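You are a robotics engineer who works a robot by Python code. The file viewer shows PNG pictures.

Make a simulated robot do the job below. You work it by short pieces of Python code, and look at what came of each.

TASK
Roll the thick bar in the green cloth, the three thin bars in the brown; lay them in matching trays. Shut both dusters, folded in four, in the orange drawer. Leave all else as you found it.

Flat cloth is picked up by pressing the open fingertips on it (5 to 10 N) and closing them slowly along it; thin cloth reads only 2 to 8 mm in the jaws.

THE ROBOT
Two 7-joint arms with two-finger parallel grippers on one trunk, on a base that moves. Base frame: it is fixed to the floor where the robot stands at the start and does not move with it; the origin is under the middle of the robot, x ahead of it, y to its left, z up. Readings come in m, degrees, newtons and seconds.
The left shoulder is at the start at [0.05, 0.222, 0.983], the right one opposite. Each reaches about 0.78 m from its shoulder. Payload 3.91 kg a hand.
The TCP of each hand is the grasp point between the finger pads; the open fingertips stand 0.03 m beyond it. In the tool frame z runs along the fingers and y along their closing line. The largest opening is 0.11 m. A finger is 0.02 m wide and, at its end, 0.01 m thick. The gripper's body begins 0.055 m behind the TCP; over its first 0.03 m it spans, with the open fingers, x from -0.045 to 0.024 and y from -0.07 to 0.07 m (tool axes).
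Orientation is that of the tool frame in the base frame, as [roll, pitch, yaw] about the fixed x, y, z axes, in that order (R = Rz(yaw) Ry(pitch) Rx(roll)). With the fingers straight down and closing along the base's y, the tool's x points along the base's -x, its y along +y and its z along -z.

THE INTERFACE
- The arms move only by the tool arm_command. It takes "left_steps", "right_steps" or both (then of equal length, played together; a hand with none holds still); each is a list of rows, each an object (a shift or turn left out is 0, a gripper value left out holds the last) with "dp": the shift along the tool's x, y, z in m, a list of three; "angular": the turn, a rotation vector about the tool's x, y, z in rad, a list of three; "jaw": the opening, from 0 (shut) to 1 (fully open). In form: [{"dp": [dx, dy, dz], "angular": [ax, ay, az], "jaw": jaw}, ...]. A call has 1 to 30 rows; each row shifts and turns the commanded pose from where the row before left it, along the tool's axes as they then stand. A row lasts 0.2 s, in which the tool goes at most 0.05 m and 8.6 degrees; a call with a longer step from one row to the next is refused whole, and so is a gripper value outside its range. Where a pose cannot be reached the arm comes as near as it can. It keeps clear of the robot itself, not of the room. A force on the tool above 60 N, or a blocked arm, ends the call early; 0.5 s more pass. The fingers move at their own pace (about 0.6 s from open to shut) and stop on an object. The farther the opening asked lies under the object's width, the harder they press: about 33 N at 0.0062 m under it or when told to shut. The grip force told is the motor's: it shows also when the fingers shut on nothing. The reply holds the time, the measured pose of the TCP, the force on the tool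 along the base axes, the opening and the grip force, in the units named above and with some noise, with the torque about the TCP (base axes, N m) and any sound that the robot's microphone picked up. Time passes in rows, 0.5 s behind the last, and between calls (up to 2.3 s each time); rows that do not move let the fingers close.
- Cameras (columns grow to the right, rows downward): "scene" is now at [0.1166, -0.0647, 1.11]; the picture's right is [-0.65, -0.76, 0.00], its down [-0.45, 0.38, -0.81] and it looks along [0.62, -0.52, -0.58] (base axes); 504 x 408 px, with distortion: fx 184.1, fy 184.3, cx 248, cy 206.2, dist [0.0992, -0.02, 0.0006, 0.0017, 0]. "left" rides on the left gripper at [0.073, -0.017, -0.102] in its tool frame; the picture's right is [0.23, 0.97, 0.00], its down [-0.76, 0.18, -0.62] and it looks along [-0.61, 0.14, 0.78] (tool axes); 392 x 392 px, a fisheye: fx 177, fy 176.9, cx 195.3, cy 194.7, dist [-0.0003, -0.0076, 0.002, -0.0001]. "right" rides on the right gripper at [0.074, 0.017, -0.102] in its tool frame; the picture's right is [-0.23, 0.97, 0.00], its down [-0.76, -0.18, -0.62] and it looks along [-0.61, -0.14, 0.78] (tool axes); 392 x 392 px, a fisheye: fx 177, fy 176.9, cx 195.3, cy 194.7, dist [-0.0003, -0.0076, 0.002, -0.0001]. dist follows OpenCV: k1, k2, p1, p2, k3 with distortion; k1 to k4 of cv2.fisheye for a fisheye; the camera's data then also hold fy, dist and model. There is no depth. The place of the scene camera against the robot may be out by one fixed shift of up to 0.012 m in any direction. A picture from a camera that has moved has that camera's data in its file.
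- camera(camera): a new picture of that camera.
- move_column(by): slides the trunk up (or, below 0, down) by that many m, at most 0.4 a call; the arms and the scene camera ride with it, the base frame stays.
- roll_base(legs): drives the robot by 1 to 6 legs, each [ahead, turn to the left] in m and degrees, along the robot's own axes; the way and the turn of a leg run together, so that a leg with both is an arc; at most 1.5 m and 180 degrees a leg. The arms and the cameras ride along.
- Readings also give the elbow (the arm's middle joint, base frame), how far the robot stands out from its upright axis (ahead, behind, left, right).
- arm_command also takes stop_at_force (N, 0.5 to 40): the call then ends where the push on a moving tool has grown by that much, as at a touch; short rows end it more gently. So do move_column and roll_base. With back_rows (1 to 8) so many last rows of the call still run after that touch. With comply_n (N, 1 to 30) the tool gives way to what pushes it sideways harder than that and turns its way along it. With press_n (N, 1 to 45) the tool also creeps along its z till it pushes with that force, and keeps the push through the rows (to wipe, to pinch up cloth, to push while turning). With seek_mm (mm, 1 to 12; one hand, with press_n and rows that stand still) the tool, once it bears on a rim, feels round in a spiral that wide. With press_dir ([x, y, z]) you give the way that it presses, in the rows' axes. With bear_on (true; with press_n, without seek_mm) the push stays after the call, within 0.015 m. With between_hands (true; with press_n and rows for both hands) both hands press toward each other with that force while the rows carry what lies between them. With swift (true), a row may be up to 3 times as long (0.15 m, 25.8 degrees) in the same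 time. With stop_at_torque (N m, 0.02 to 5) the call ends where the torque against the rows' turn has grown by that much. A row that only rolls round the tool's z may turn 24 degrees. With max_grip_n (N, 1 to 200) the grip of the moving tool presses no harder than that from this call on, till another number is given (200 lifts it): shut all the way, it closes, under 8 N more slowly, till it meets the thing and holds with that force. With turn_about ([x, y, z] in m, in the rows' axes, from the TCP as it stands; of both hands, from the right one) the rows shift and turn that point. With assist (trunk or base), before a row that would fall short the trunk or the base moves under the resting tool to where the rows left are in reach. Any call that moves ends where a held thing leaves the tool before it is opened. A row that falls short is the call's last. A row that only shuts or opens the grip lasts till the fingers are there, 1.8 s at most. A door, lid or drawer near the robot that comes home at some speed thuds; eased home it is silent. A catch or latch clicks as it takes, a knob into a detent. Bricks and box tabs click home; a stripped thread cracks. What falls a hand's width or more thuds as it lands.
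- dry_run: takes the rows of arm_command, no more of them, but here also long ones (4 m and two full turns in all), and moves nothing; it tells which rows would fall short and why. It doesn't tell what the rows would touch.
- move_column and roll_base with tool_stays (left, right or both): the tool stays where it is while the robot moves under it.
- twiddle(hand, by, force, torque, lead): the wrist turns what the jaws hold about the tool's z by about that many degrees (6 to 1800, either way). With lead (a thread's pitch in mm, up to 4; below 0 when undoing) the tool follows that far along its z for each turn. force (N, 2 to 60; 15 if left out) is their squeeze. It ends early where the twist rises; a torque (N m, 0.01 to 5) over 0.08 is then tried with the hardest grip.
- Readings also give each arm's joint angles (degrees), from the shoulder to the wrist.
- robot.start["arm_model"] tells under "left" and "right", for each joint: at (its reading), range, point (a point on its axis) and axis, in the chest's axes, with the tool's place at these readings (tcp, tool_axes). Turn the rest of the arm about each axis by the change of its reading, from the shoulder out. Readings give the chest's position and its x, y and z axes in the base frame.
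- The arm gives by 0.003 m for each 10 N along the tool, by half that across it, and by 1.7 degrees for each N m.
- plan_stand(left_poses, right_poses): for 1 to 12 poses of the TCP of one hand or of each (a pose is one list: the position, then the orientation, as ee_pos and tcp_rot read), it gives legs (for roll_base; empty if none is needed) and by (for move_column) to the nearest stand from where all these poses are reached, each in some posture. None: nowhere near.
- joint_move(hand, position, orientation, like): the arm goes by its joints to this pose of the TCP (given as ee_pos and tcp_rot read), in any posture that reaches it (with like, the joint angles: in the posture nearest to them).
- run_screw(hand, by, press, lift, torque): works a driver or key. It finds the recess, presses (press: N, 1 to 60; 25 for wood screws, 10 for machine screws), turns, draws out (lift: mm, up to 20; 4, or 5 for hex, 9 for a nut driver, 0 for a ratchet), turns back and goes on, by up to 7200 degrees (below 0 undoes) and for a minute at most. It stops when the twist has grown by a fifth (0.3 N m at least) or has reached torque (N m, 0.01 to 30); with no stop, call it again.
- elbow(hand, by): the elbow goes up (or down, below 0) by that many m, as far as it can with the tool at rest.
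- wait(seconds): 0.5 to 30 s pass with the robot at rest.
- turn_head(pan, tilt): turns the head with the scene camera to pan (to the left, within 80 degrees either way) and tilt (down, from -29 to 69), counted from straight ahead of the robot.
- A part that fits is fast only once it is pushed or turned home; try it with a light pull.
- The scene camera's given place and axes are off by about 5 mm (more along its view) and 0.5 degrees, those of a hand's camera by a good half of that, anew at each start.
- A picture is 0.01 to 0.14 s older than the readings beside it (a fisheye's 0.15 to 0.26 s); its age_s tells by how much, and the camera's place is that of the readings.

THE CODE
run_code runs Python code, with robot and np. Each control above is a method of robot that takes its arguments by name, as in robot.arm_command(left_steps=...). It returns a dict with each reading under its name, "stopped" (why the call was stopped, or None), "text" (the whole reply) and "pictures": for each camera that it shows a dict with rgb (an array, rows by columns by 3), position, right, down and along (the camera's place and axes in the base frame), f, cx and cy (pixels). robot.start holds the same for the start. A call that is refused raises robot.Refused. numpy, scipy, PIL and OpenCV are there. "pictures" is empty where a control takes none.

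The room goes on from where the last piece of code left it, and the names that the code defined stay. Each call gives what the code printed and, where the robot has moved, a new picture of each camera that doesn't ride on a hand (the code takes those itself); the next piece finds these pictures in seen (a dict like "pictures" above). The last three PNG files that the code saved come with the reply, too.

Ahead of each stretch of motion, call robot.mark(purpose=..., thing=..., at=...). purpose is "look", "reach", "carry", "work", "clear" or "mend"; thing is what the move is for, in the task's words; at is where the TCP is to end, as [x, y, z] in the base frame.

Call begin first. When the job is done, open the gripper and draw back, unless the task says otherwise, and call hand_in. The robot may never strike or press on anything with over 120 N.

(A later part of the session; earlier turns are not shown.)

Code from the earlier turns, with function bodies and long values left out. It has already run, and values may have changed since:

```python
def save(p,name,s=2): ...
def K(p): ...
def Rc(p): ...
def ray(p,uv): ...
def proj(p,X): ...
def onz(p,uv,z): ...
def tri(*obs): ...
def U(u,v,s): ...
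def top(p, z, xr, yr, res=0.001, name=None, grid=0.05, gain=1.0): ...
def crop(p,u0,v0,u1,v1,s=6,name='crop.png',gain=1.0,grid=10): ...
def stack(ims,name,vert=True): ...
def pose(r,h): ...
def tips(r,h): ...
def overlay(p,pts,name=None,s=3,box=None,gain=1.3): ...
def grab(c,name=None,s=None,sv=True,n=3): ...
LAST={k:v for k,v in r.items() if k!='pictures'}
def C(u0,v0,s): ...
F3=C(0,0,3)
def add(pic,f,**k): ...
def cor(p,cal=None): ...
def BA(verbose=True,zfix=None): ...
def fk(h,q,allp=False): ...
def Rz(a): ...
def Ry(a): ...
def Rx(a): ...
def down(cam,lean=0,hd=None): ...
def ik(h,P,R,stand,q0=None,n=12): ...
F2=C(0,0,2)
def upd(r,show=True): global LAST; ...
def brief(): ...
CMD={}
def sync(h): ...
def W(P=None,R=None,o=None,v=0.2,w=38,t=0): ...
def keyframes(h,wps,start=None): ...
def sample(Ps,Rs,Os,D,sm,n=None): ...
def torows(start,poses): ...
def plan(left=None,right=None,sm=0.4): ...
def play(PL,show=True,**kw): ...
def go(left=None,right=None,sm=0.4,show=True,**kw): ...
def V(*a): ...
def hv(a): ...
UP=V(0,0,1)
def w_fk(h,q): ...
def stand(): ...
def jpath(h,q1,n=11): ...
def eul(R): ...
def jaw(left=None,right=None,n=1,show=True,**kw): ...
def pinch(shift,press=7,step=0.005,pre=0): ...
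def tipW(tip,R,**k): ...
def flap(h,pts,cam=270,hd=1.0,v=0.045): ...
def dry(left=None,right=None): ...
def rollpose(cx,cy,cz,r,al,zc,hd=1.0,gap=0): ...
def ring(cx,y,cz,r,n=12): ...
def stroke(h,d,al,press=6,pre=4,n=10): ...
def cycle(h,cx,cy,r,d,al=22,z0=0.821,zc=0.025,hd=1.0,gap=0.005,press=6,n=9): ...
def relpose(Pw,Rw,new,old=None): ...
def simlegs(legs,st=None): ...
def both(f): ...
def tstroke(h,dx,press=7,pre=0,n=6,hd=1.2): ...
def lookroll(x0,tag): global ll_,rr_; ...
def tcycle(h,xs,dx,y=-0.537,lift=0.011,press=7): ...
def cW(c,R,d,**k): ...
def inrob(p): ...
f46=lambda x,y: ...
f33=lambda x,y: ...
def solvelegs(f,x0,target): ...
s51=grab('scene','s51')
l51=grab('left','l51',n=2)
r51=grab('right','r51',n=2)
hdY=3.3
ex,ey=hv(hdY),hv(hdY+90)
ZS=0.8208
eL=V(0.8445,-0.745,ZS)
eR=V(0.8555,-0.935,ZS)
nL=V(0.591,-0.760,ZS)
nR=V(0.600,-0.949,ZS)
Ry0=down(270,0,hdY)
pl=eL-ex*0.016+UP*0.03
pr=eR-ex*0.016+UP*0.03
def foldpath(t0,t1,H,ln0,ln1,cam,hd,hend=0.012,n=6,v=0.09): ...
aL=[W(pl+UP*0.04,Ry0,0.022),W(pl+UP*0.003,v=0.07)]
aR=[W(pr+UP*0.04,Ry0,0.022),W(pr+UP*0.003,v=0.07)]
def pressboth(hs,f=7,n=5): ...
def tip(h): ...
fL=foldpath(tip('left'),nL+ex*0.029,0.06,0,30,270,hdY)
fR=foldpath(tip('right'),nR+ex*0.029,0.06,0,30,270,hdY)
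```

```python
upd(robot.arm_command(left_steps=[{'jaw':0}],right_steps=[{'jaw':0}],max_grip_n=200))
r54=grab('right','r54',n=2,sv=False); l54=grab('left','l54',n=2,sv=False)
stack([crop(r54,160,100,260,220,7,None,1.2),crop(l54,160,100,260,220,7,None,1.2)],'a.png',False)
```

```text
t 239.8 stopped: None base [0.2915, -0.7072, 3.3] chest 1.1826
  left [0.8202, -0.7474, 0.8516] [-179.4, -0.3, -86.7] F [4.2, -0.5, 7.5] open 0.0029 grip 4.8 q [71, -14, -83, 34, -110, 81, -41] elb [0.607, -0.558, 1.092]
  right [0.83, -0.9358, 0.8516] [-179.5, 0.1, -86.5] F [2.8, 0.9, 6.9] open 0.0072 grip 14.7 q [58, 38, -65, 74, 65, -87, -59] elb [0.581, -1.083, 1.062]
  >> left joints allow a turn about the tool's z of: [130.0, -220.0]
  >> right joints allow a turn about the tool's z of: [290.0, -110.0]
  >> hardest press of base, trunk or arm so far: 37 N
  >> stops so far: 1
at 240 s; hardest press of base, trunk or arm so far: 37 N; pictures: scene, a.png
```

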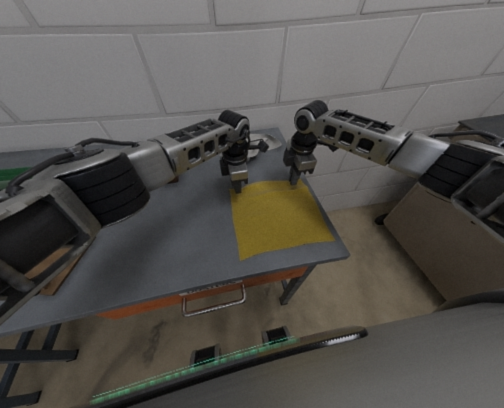

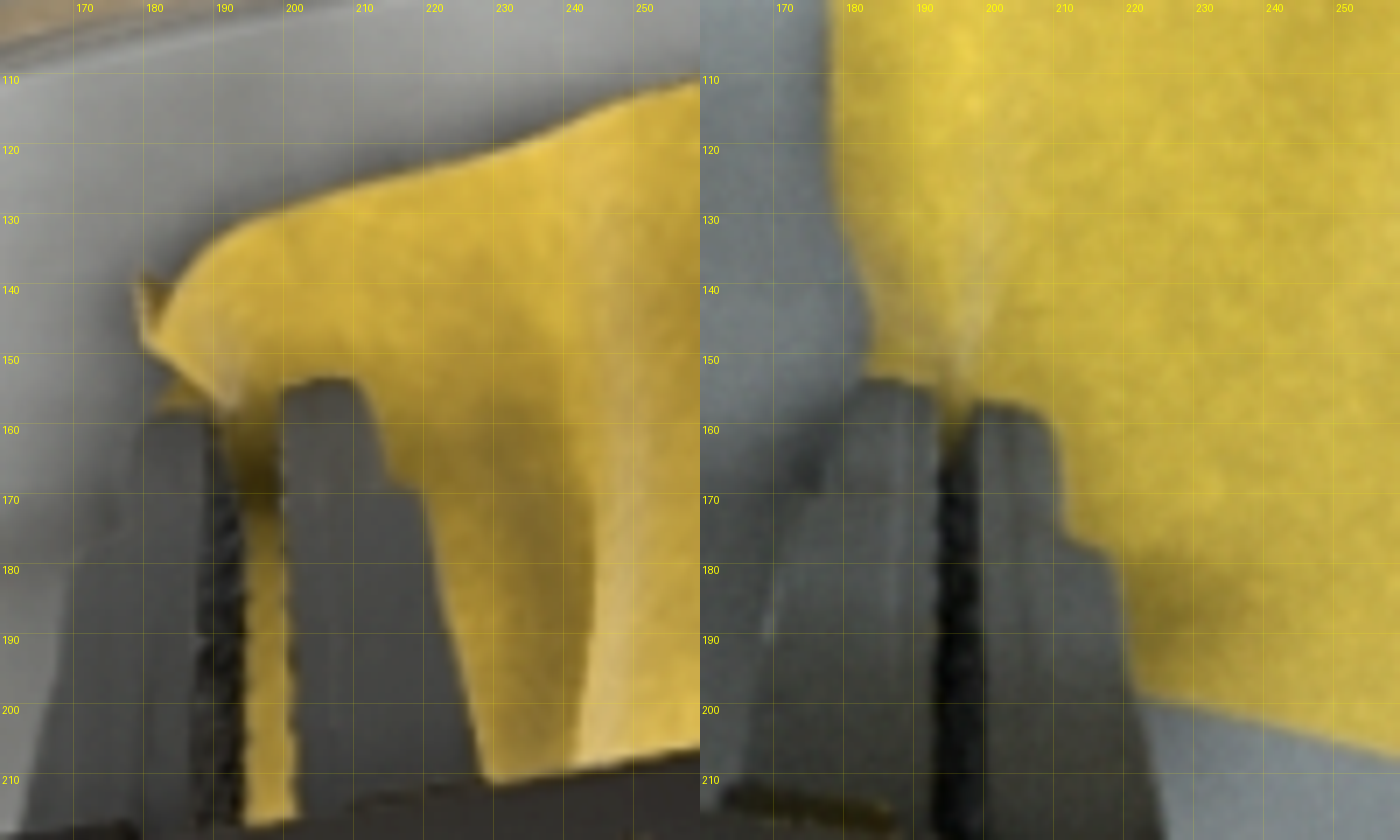

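```python
robot.mark(purpose="work",thing="the yellow duster, first fold",at=fR[-1]['P'].tolist())
go(left=[W(CMD['left'][0]+UP*0.018-ex*0.006,v=0.025)],right=[W(CMD['right'][0]+UP*0.018-ex*0.006,v=0.025)],sm=0.2)
r55=grab('right','r55',n=2); l55=grab('left','l55',n=2)
```

```text
t 242.2 stopped: None base [0.2915, -0.7072, 3.3] chest 1.1826
  left [0.8129, -0.747, 0.8652] [179.8, -0.1, -86.8] F [3.0, 1.1, -0.4] open 0.0014 grip 33.0 q [72, -11, -83, 41, -110, 84, -38] elb [0.611, -0.545, 1.095]
  right [0.8239, -0.9369, 0.8655] [-179.8, 0.0, -87.0] F [0.6, 0.4, 0.4] open 0.0019 grip 32.8 q [59, 40, -64, 77, 66, -89, -57] elb [0.578, -1.09, 1.066]
  >> left joints allow a turn about the tool's z of: [130.0, -210.0]
  >> right joints allow a turn about the tool's z of: [290.0, -110.0]
  >> hardest press of base, trunk or arm so far: 37 N
  >> stops so far: 1
at 242 s; hardest press of base, trunk or arm so far: 37 N; pictures: scene, r55.png, l55.png
```

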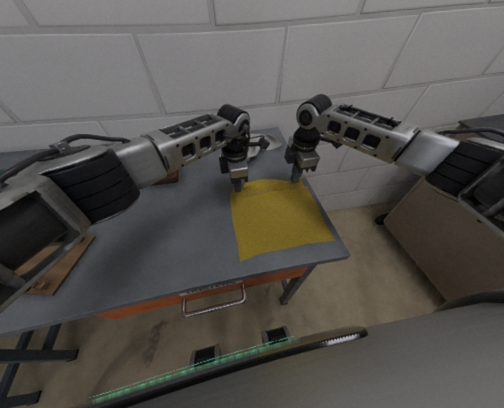

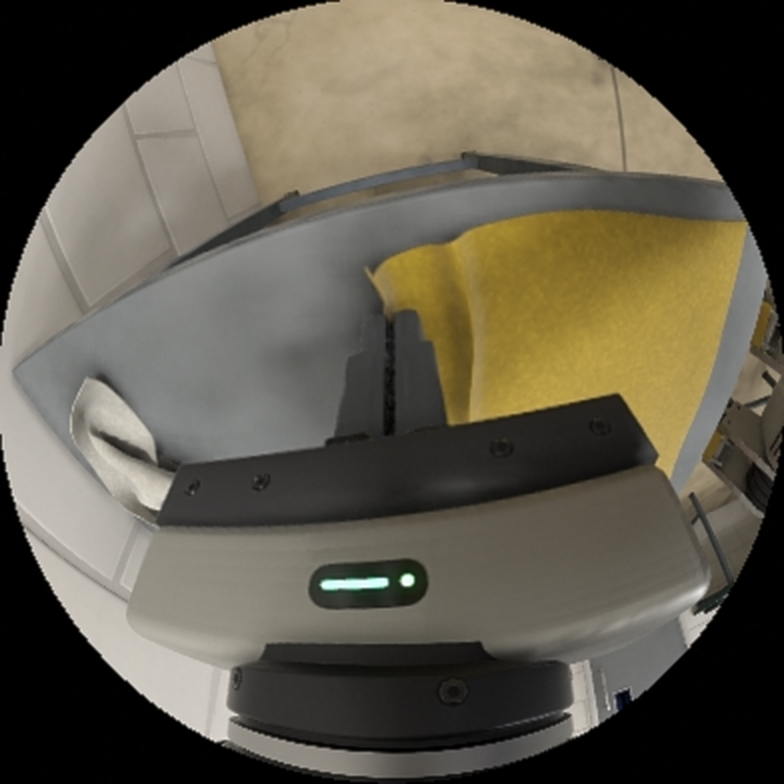

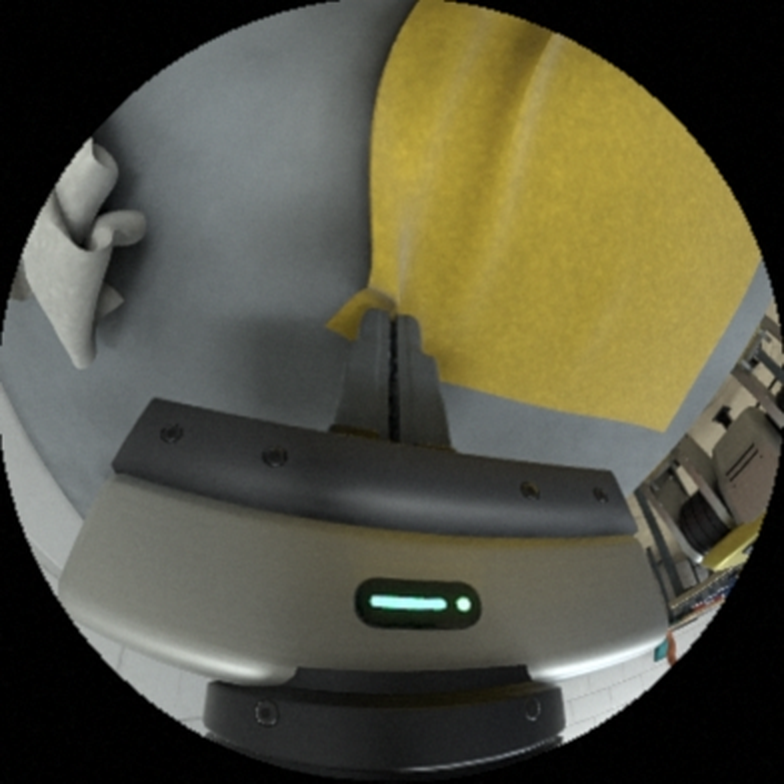

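```python
def arc(t0,t1,H,lns,cam,hd,hend=0.012,n=6,v=0.09,i0=1):
    out=[]
    for i in range(i0,n+1):
        a=np.pi*i/n; s=(1-np.cos(a))/2
        out.append(tipW(t0+(t1-t0)*s+UP*(H*np.sin(a)+hend*s),down(cam,lns[i-1],hd),v=v if i<n else v*0.6))
    return out
lns=[0,4,12,20,26,30]
fL=arc(eL-ex*0.026,nL+ex*0.030,0.075,lns,270,hdY); fR=arc(eR-ex*0.026,nR+ex*0.030,0.075,lns,270,hdY)
dry(left=fL,right=fR)
go(left=fL,right=fR,sm=0.3)
r56=grab('right','r56',n=2); l56=grab('left','l56',n=2); s56=grab('scene','s56',sv=False)
top(cor(s56),0.824,(0.54,0.82),(-1.03,-0.67),0.0005,'a.png',grid=0.02,gain=1.5)
```

```text
every row is in reach
t 246.3 stopped: None base [0.2915, -0.7072, 3.3] chest 1.1823
  left [0.6041, -0.7584, 0.8567] [-150.8, 0.0, -86.5] F [0.0, -0.9, -0.7] open 0.0014 grip 33.3 q [69, -2, -108, 110, -142, 96, 27] elb [0.608, -0.496, 1.069]
  right [0.6143, -0.9473, 0.8569] [-150.7, -0.3, -86.9] F [0.7, 0.7, 4.1] open 0.0014 grip 33.2 q [26, 76, -70, 142, 18, -67, -12] elb [0.419, -1.208, 1.106]
  >> left joints allow a turn about the tool's z of: [220.0, -160.0]
  >> right joints allow a turn about the tool's z of: [270.0, -170.0]
  >> hardest press of base, trunk or arm so far: 37 N
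  >> stops so far: 1
at 246 s; hardest press of base, trunk or arm so far: 37 N; pictures: scene, r56.png, l56.png, a.png
```

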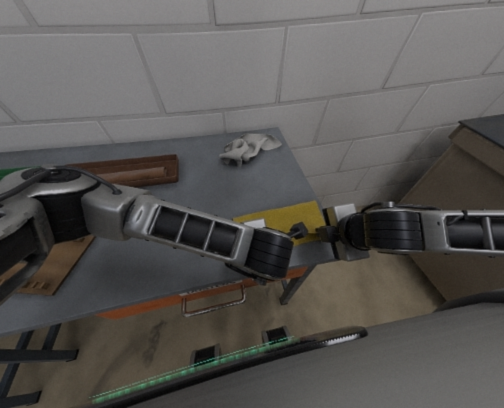

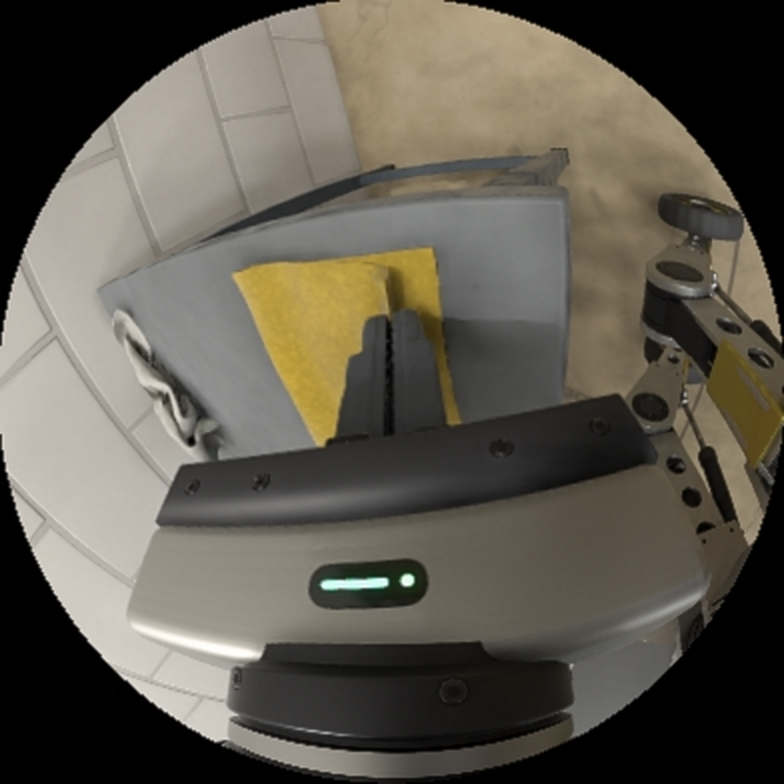

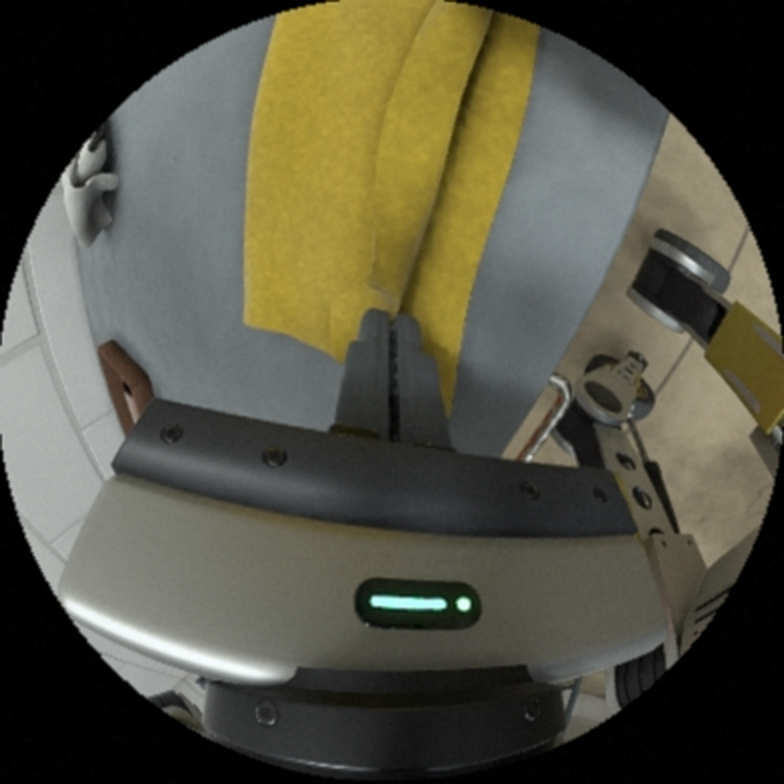

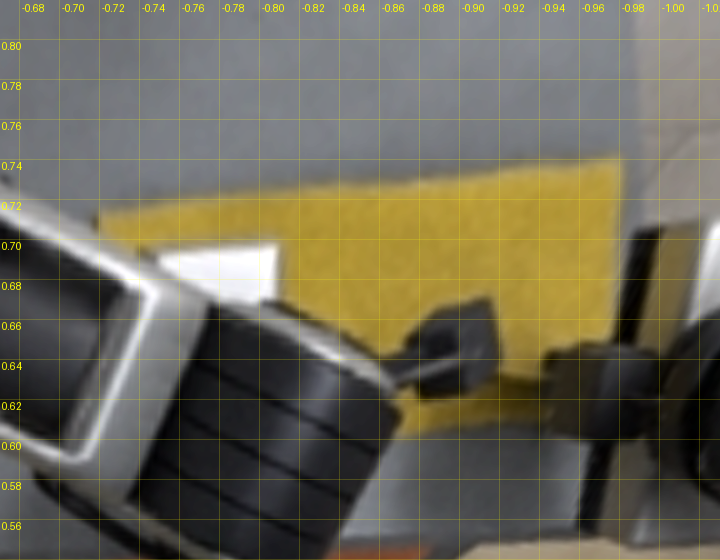

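```python
stack([top(cor(l56),0.823,(0.56,0.76),(-0.86,-0.68),0.0003,grid=0.01),top(cor(r56),0.823,(0.56,0.76),(-1.02,-0.86),0.0003,grid=0.01)],'a.png',False)
```

```text
at 246 s; hardest press of base, trunk or arm so far: 37 N; pictures: a.png
```

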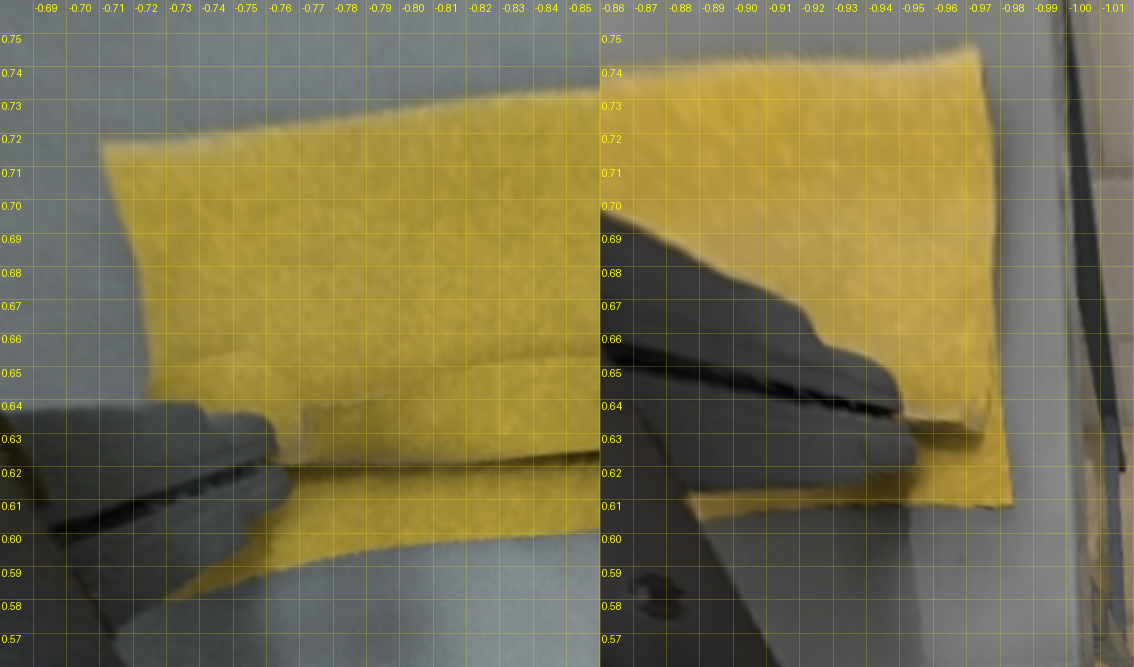

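```python
robot.mark(purpose="clear",thing="the yellow duster's edge",at=(CMD['right'][0]-ex*0.01+UP*0.04).tolist())
go(left=[W(CMD['left'][0]-ex*0.004,o=0.009,t=0.4),W(CMD['left'][0]-ex*0.014+UP*0.003,t=0.3)],right=[W(CMD['right'][0]-ex*0.003,o=0.009,t=0.4),W(CMD['right'][0]-ex*0.008+UP*0.003,down(270,26,hdY),t=0.3)],sm=0.2)
r57=grab('right','r57',n=2); l57=grab('left','l57',n=2)
```

```text
t 247.8 stopped: None base [0.2915, -0.7072, 3.3] chest 1.1827
  left [0.59, -0.7591, 0.8597] [-150.8, 0.5, -86.6] F [1.4, 0.9, 0.1] open 0.0089 grip 0.1 q [71, -4, -110, 111, -139, 96, 31] elb [0.612, -0.507, 1.08]
  right [0.6062, -0.9486, 0.8599] [-154.4, 0.1, -86.9] F [0.2, 2.1, 1.4] open 0.0089 grip 0.1 q [28, 77, -69, 142, 24, -68, -14] elb [0.419, -1.21, 1.111]
  >> left joints allow a turn about the tool's z of: [220.0, -160.0]
  >> right joints allow a turn about the tool's z of: [270.0, -160.0]
  >> hardest press of base, trunk or arm so far: 37 N
  >> stops so far: 1
at 248 s; hardest press of base, trunk or arm so far: 37 N; pictures: scene, r57.png, l57.png
```

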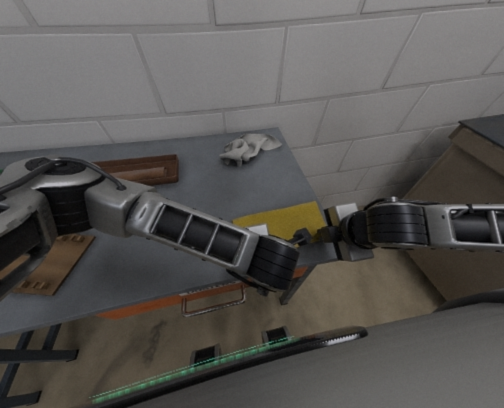

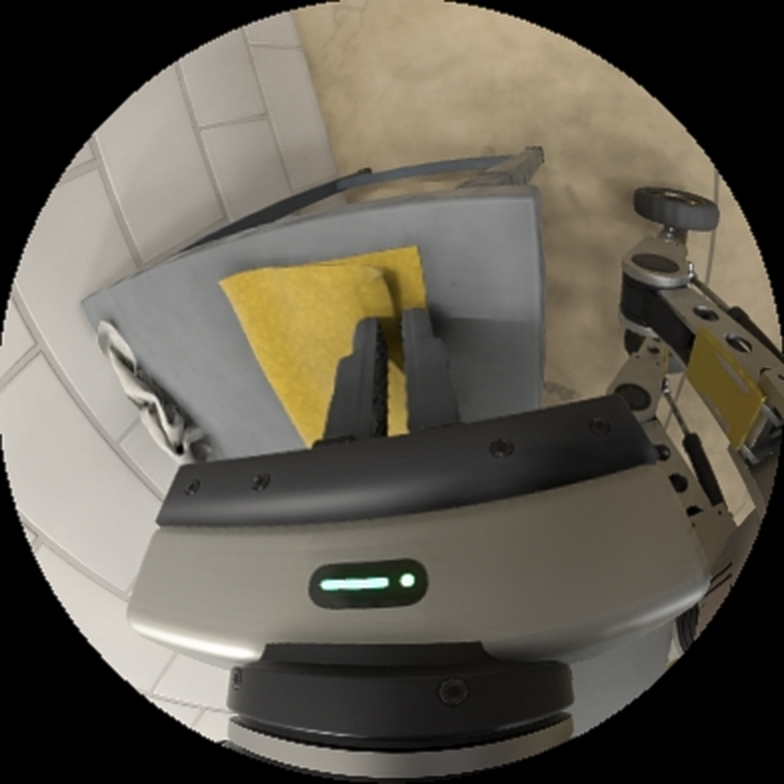

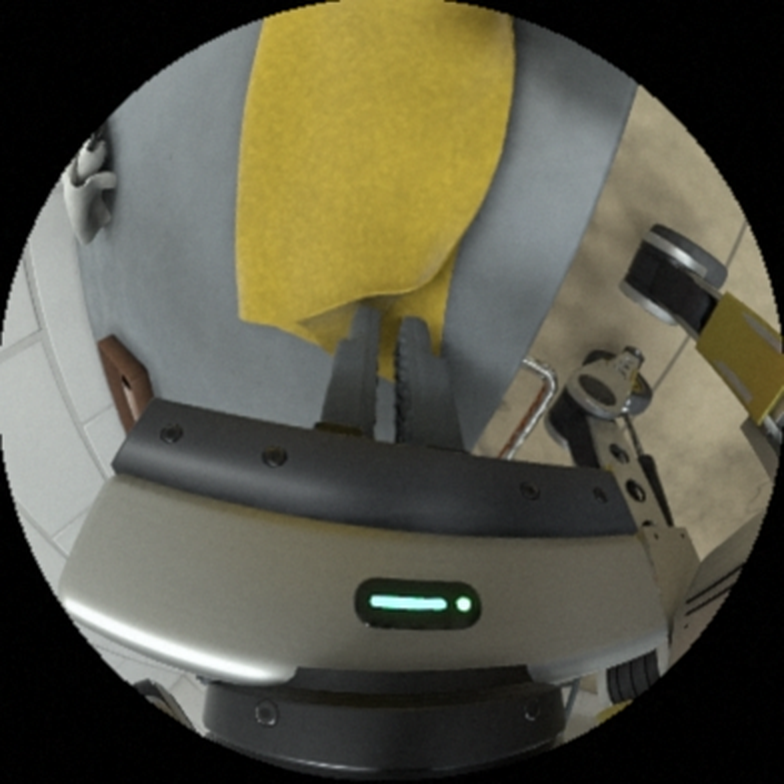

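```python
Ls4=V(0.68,-0.52,0.93); RLs4=Rx(-50)@down(270,0,hdY)
pL=[W(CMD['left'][0]+V(-0.012,0.003,0.012),v=0.05),W(CMD['left'][0]+V(0.0,0.03,0.05),down(270,22,hdY),v=0.1),W(Ls4,RLs4,0.03)]
pR=[W(CMD['right'][0]+V(0.0,0,0.012),down(270,20,hdY),v=0.05),W(CMD['right'][0]+V(0.02,0.0,0.05),down(275,10,hdY),v=0.1),W(V(0.665,-0.80,0.93),down(360,0,hdY),0.03)]
dry(left=pL,right=pR)
robot.mark(purpose="reach",thing="the yellow duster's left edge",at=[0.655,-0.74,0.86])
go(left=pL,right=pR,sm=0.3)
r58=grab('right','r58',n=2); l58=grab('left','l58',n=2); s58=grab('scene','s58',sv=False)
stack([top(cor(q),0.824,(0.54,0.80),(-1.02,-0.68),0.0005,grid=0.02,gain=g) for q,g in((l58,1),(r58,1))],'a.png',False)
```

```text
every row is in reach
t 251.8 stopped: None base [0.2915, -0.7072, 3.3] chest 1.1834
  left [0.678, -0.5186, 0.9277] [175.2, -49.8, -83.9] F [-1.5, 0.5, -1.0] open 0.0298 grip 0.1 q [66, 65, -86, 105, -55, 52, -71] elb [0.45, -0.215, 1.126]
  right [0.6659, -0.7993, 0.9269] [179.8, 0.6, 3.1] F [-1.0, -0.6, 1.0] open 0.03 grip 0.1 q [63, 36, -73, 116, 71, -100, -104] elb [0.593, -1.074, 1.075]
  >> left joints allow a turn about the tool's z of: [100.0, -270.0]
  >> right joints allow a turn about the tool's z of: [280.0, -70.0]
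  >> hardest press of base, trunk or arm so far: 37 N
  >> stops so far: 1
at 252 s; hardest press of base, trunk or arm so far: 37 N; pictures: scene, r58.png, l58.png, a.png
```

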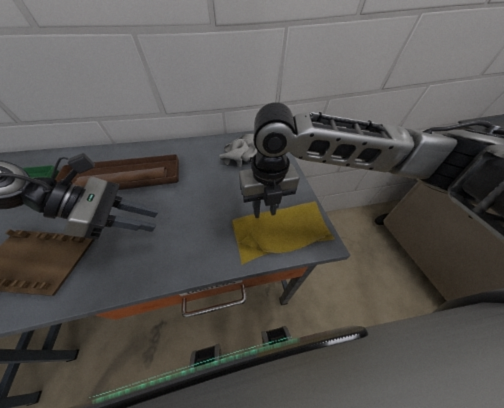

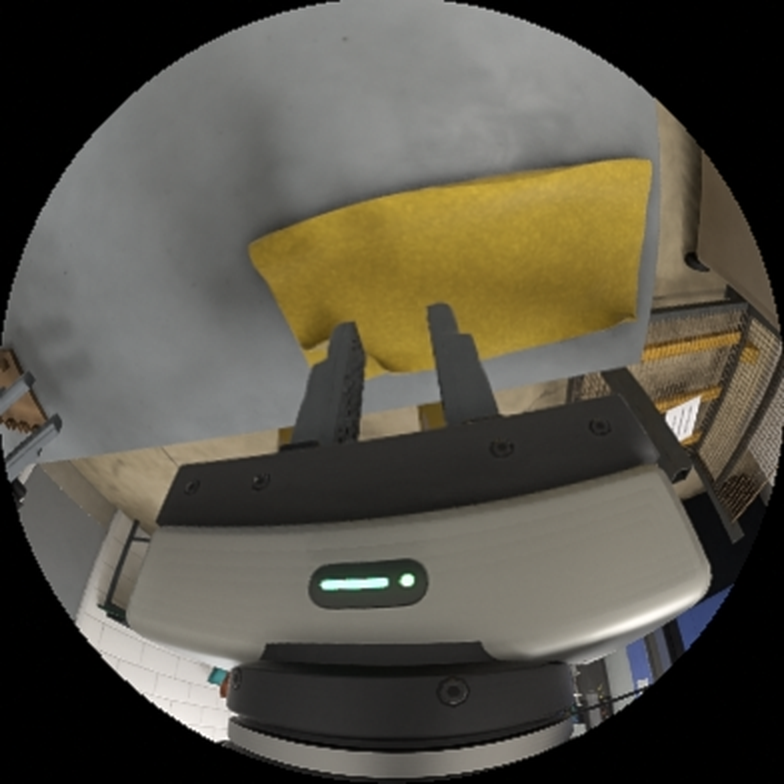

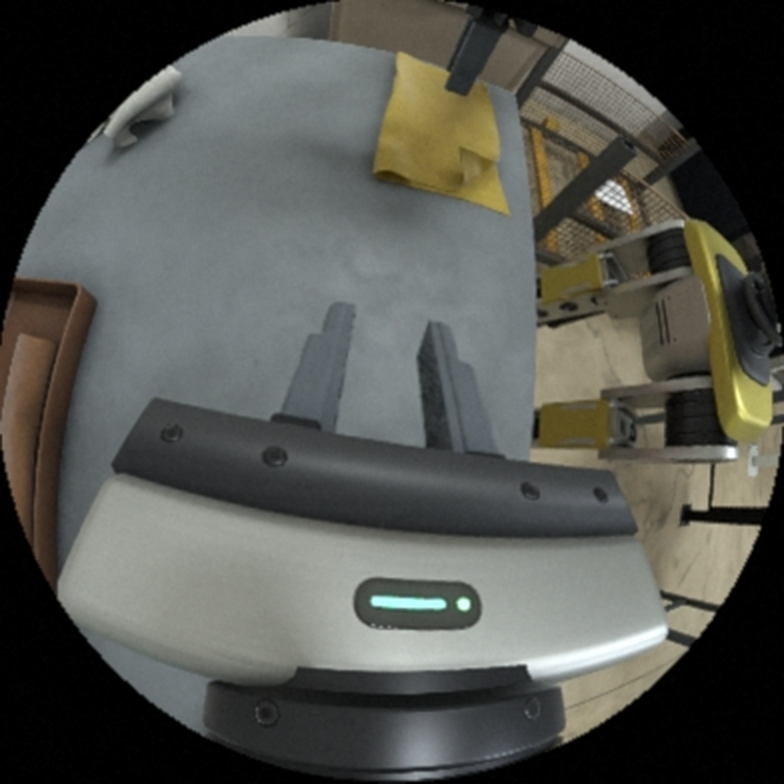

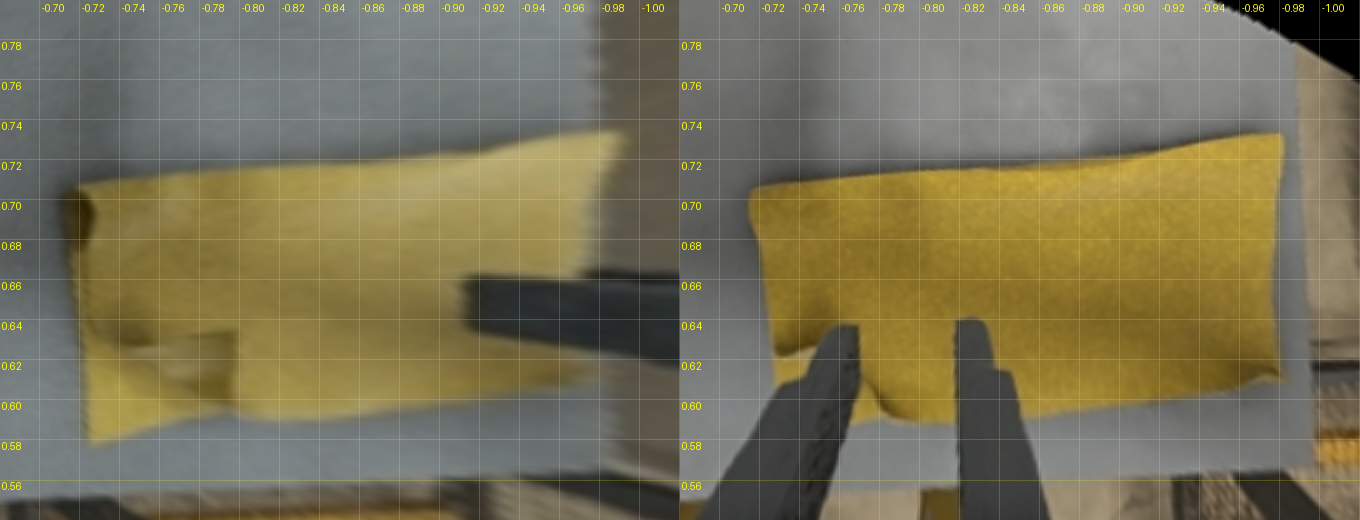

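```python
l58=grab('left','l58',n=6,sv=False); s58=grab('scene','s58',sv=False,n=6)
stack([crop(l58,180,55,265,115,10,None,1.2),crop(s58,228,222,288,272,12,None,1.7)],'a.png',False)
```

```text
at 252 s; hardest press of base, trunk or arm so far: 37 N; pictures: a.png
```

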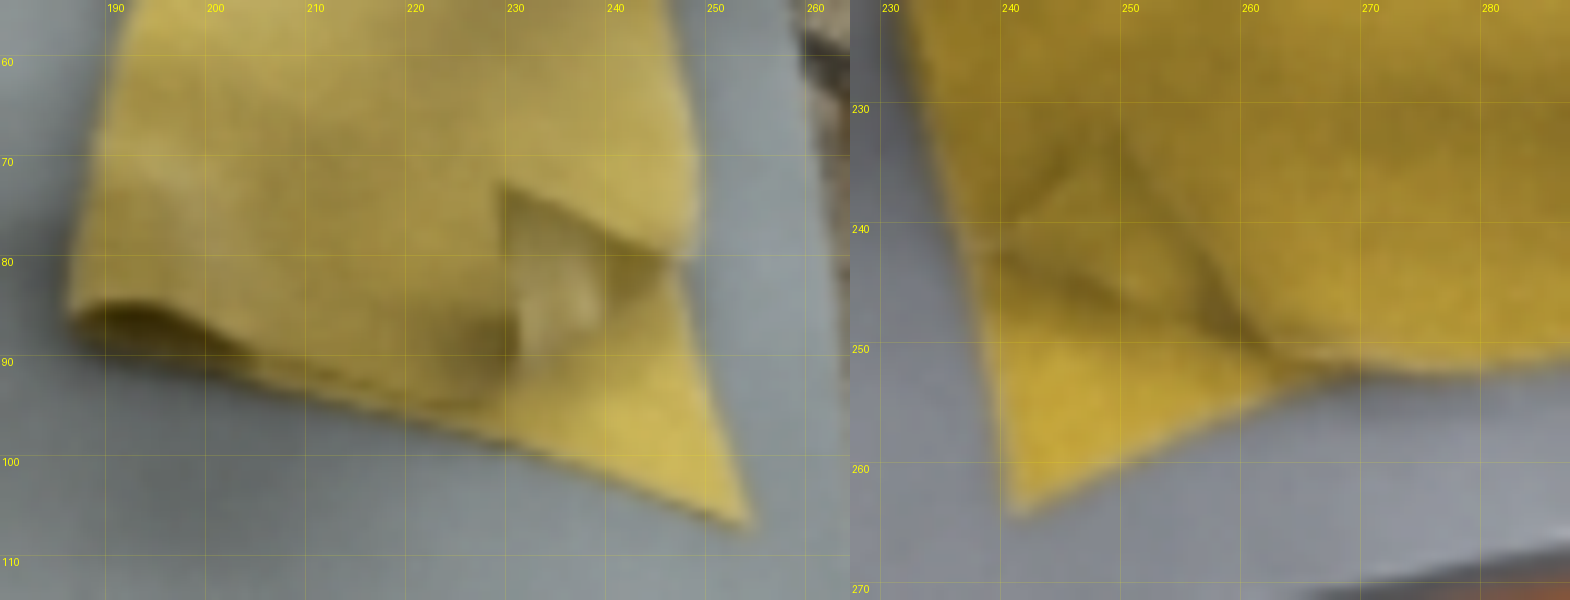

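```python
fl=C(180,55,10); fs=lambda x,y:C(228,222,12)(x-850,y)
print(tri((cor(l58),fl(500,183)),(cor(s58),fs(1108,130))))
print(onz(cor(l58),[fl(520,395),fl(680,258),fl(755,530)],0.823))
```

```text
(array([ 0.643 , -0.7574,  0.8533]), [array([0.1, 0.1]), array([ 0. , -0.1])])
[[ 0.6253 -0.7362  0.823 ]
 [ 0.5938 -0.7986  0.823 ]
 [ 0.5759 -0.7257  0.823 ]]
at 252 s; hardest press of base, trunk or arm so far: 37 N; pictures: none, as the robot has not moved
```

```python
Rv2=down(360,0,hdY)
pR=[tipW([0.675,-0.778,0.865],Rv2,o=0.012,v=0.12),tipW([0.668,-0.774,0.840],Rv2,v=0.08),tipW([0.612,-0.750,0.832],Rv2,v=0.06),tipW([0.582,-0.735,0.829],Rv2,v=0.06),tipW([0.585,-0.725,0.855],Rv2,v=0.08),tipW([0.640,-0.735,0.862],Rv2,o=0.036,v=0.1)]
dry(right=pR)
robot.mark(purpose="mend",thing="the yellow duster's turned-up corner",at=[0.582,-0.735,0.859])
go(right=pR,sm=0.25)
r59=grab('right','r59',n=2); l59=grab('left','l59',n=3,sv=False)
crop(l59,170,20,280,120,9,'b.png',1.2)
stack([top(cor(q),0.824,(0.54,0.76),(-0.9,-0.68),0.0004,grid=0.02,gain=g) for q,g in((l59,1),(r59,1))],'a.png',False)
```

```text
every row is in reach
t 255.8 stopped: None base [0.2915, -0.7072, 3.3] chest 1.1834
  left [0.6781, -0.5187, 0.9277] [175.3, -49.7, -83.9] F [-0.9, -0.6, -1.2] open 0.0298 grip 0.0 q [66, 65, -86, 106, -55, 52, -71] elb [0.45, -0.215, 1.126]
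  right [0.6408, -0.7343, 0.8888] [179.8, 0.7, 3.0] F [-1.1, 0.9, 1.4] open 0.036 grip 0.1 q [59, 24, -78, 112, 64, -99, -97] elb [0.605, -1.018, 1.044]
  >> right joints allow a turn about the tool's z of: [280.0, -80.0]
  >> hardest press of base, trunk or arm so far: 37 N
  >> stops so far: 1
at 256 s; hardest press of base, trunk or arm so far: 37 N; pictures: scene, r59.png, b.png, a.png
```

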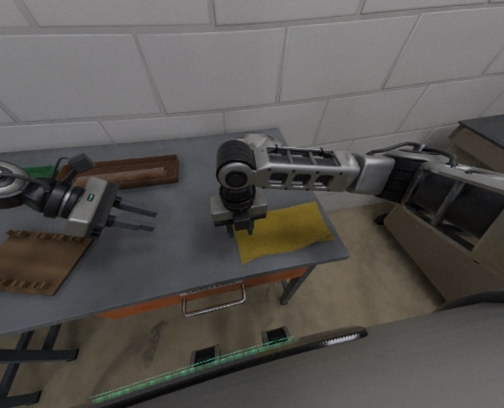

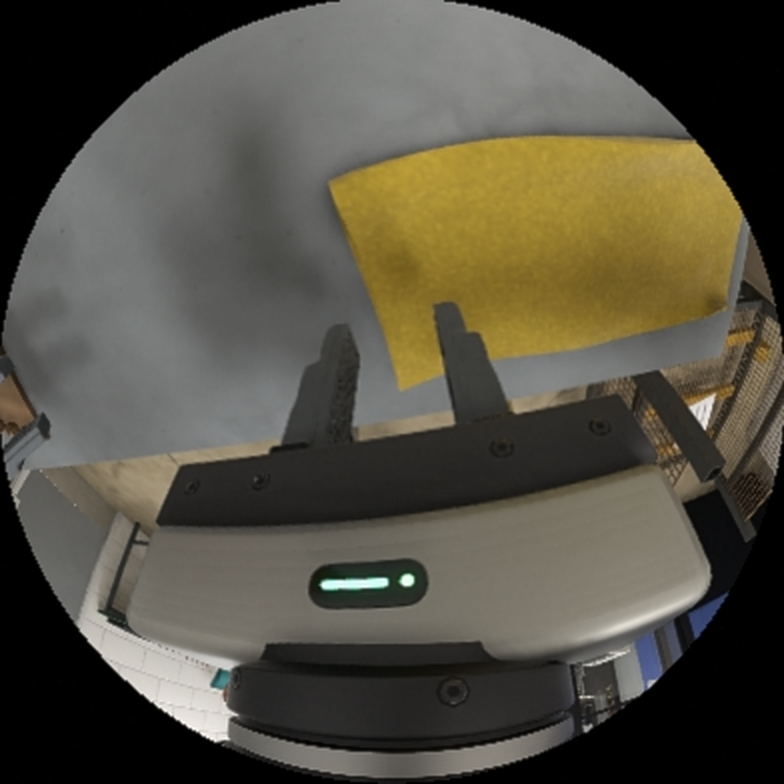

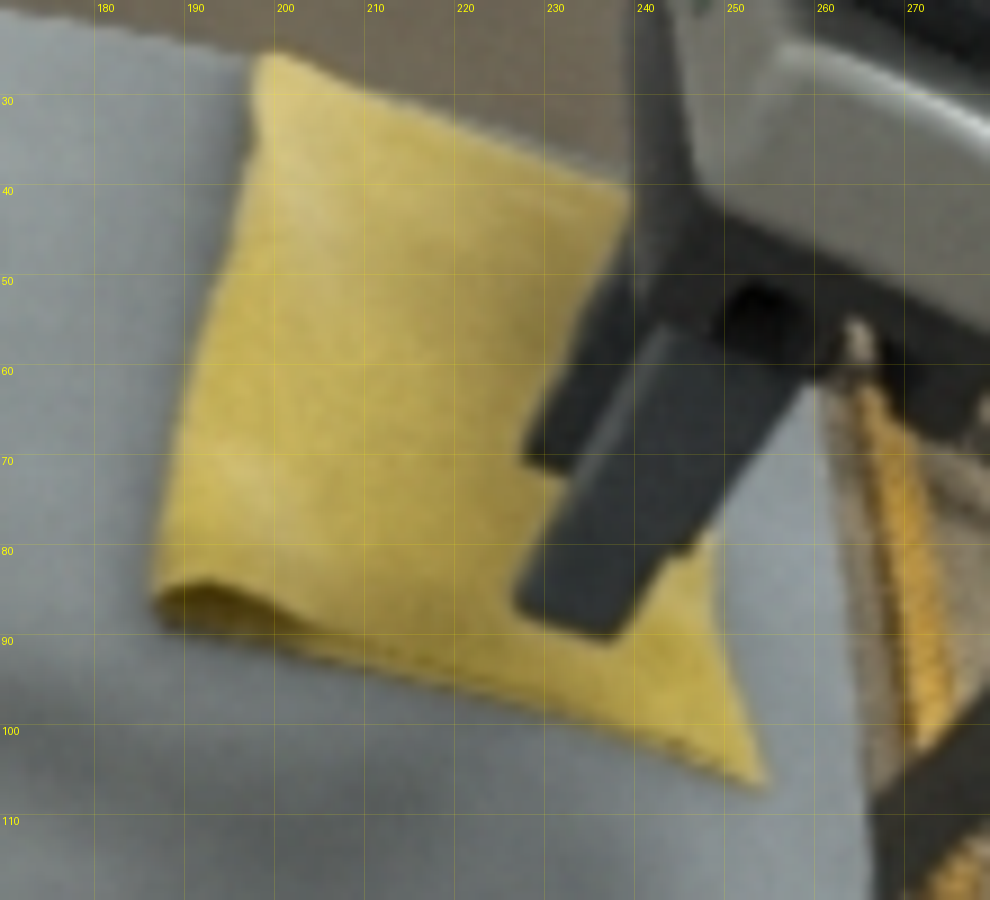

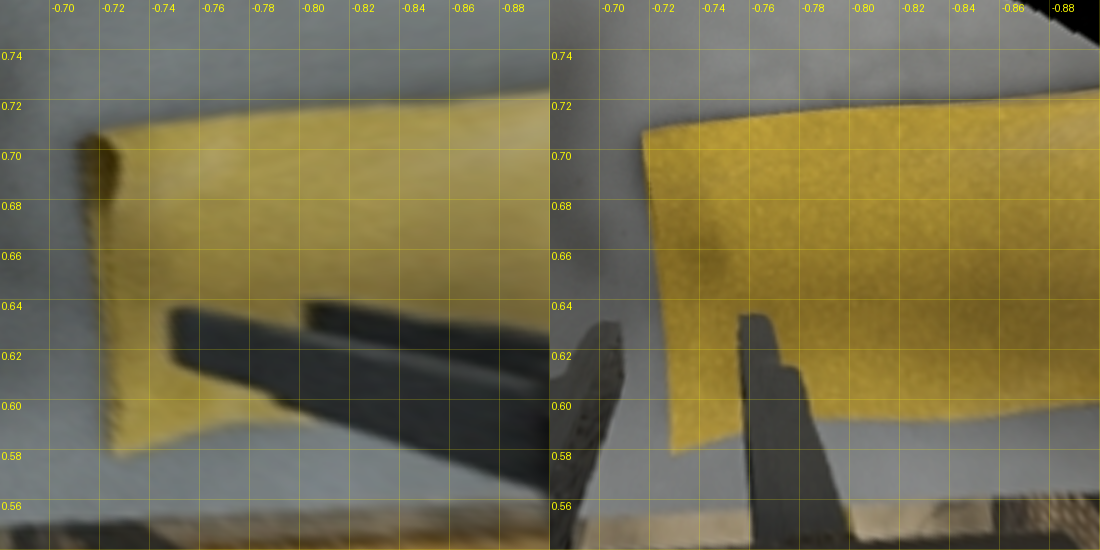

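```python
ps=grab('scene','s0'); pl=grab('left','l0'); pr=grab('right','r0')
print(brief(LAST) if True else '')
print(LAST['text'])
```

```text
Traceback (most recent call last):
  File "code96", line 2, in <module>
    print(brief(LAST) if True else '')
          ~~~~~^^^^^^
TypeError: brief() takes 0 positional arguments but 1 was given
at 256 s; hardest press of base, trunk or arm so far: 37 N; pictures: s0.png, l0.png, r0.png
```

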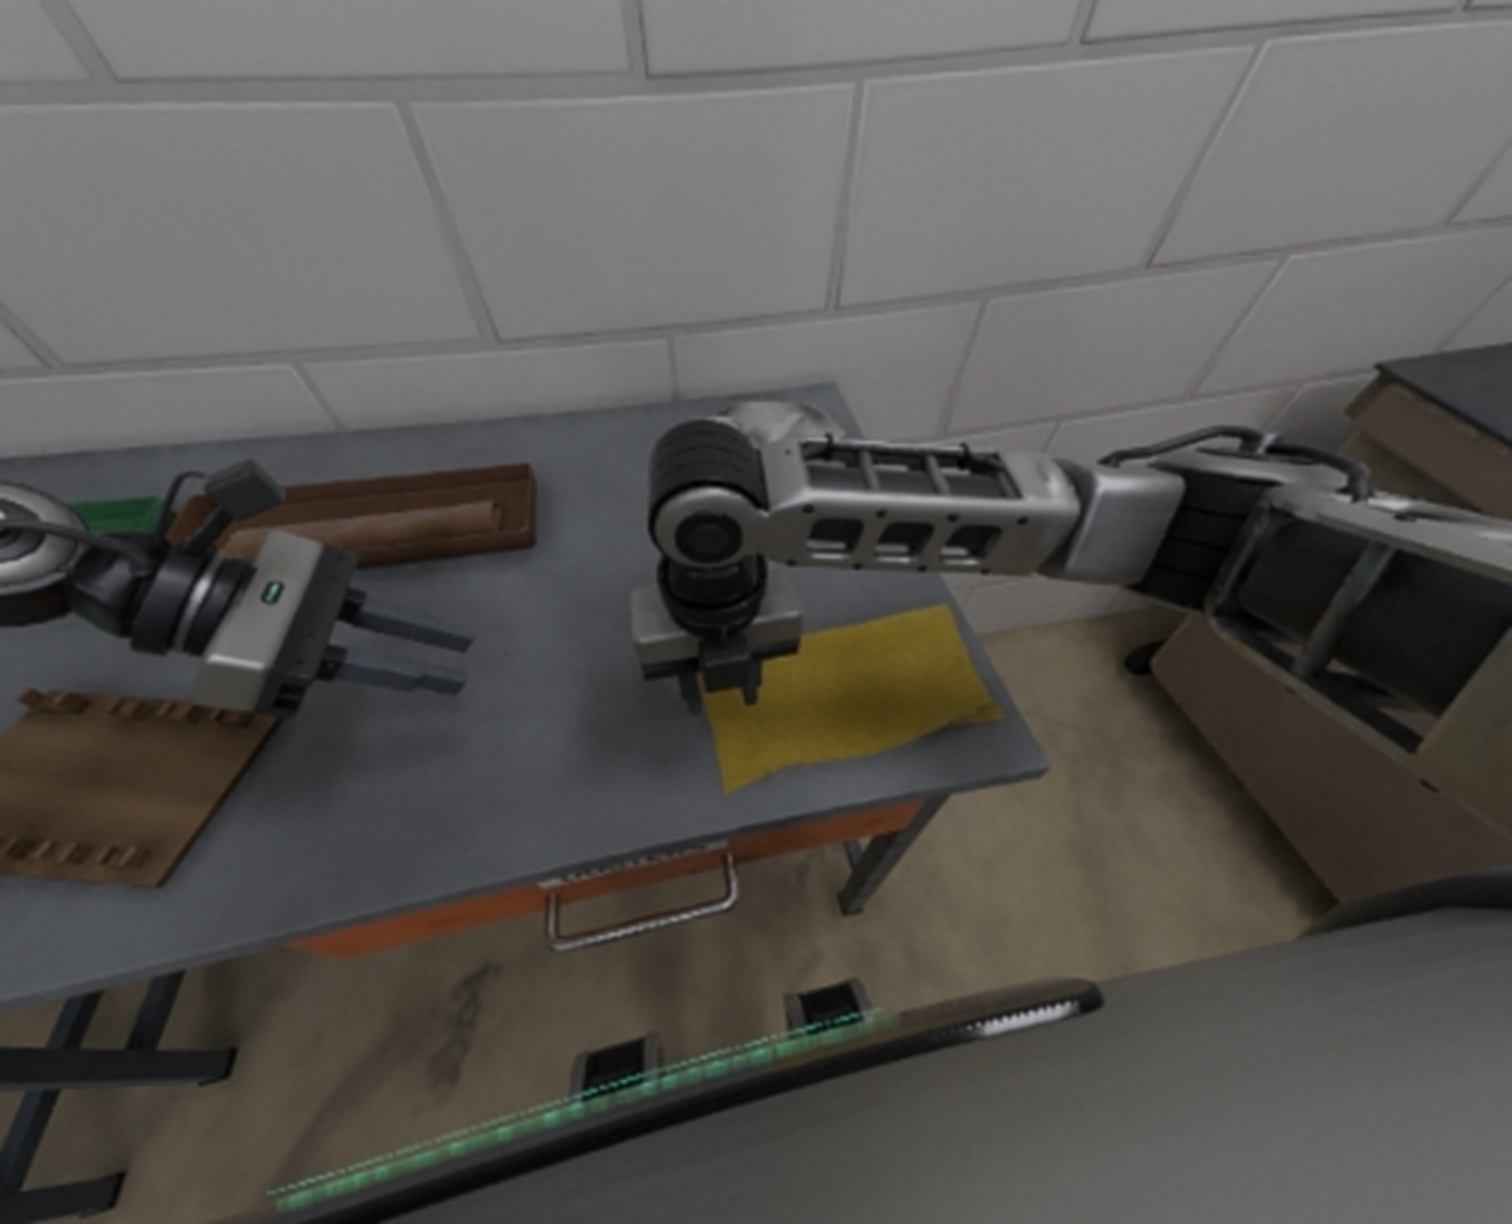

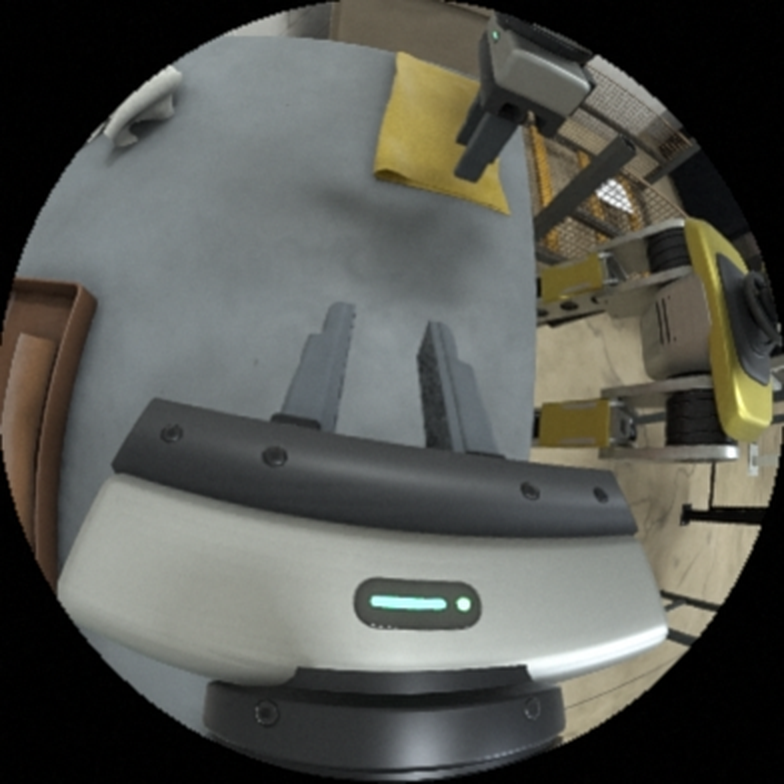

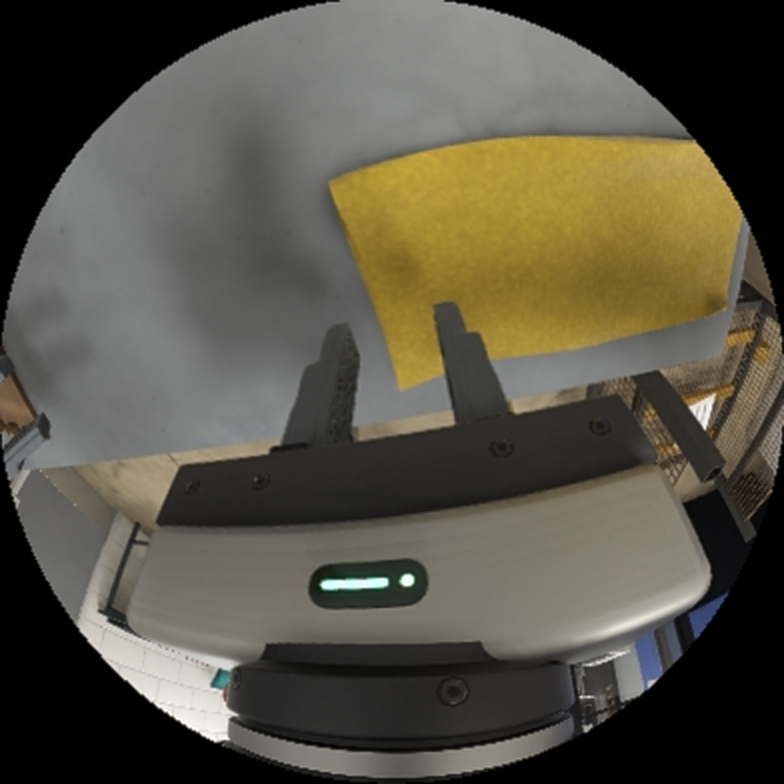

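```python
a=top(cor(pr),0.823,(0.54,0.78),(-1.02,-0.66),0.0005,None,0.02,1.3)
b=top(cor(ps),0.823,(0.54,0.78),(-1.02,-0.66),0.0005,None,0.02,1.5)
stack([a,b],'t.png')
def Rl(a,hd=None): 
    hd=hdY if hd is None else hd
    return Rz(hd)@Rx(a)@Rz(-hd)
brief()
```

```text
t 255.8 stopped: None base [0.2915, -0.7072, 3.3] chest 1.1834
  left [0.6781, -0.5187, 0.9277] [175.3, -49.7, -83.9] F [-0.9, -0.6, -1.2] open 0.0298 grip 0.0 q [66, 65, -86, 106, -55, 52, -71] elb [0.45, -0.215, 1.126]
  right [0.6408, -0.7343, 0.8888] [179.8, 0.7, 3.0] F [-1.1, 0.9, 1.4] open 0.036 grip 0.1 q [59, 24, -78, 112, 64, -99, -97] elb [0.605, -1.018, 1.044]
  >> right joints allow a turn about the tool's z of: [280.0, -80.0]
  >> hardest press of base, trunk or arm so far: 37 N
  >> stops so far: 1
at 256 s; hardest press of base, trunk or arm so far: 37 N; pictures: t.png
```

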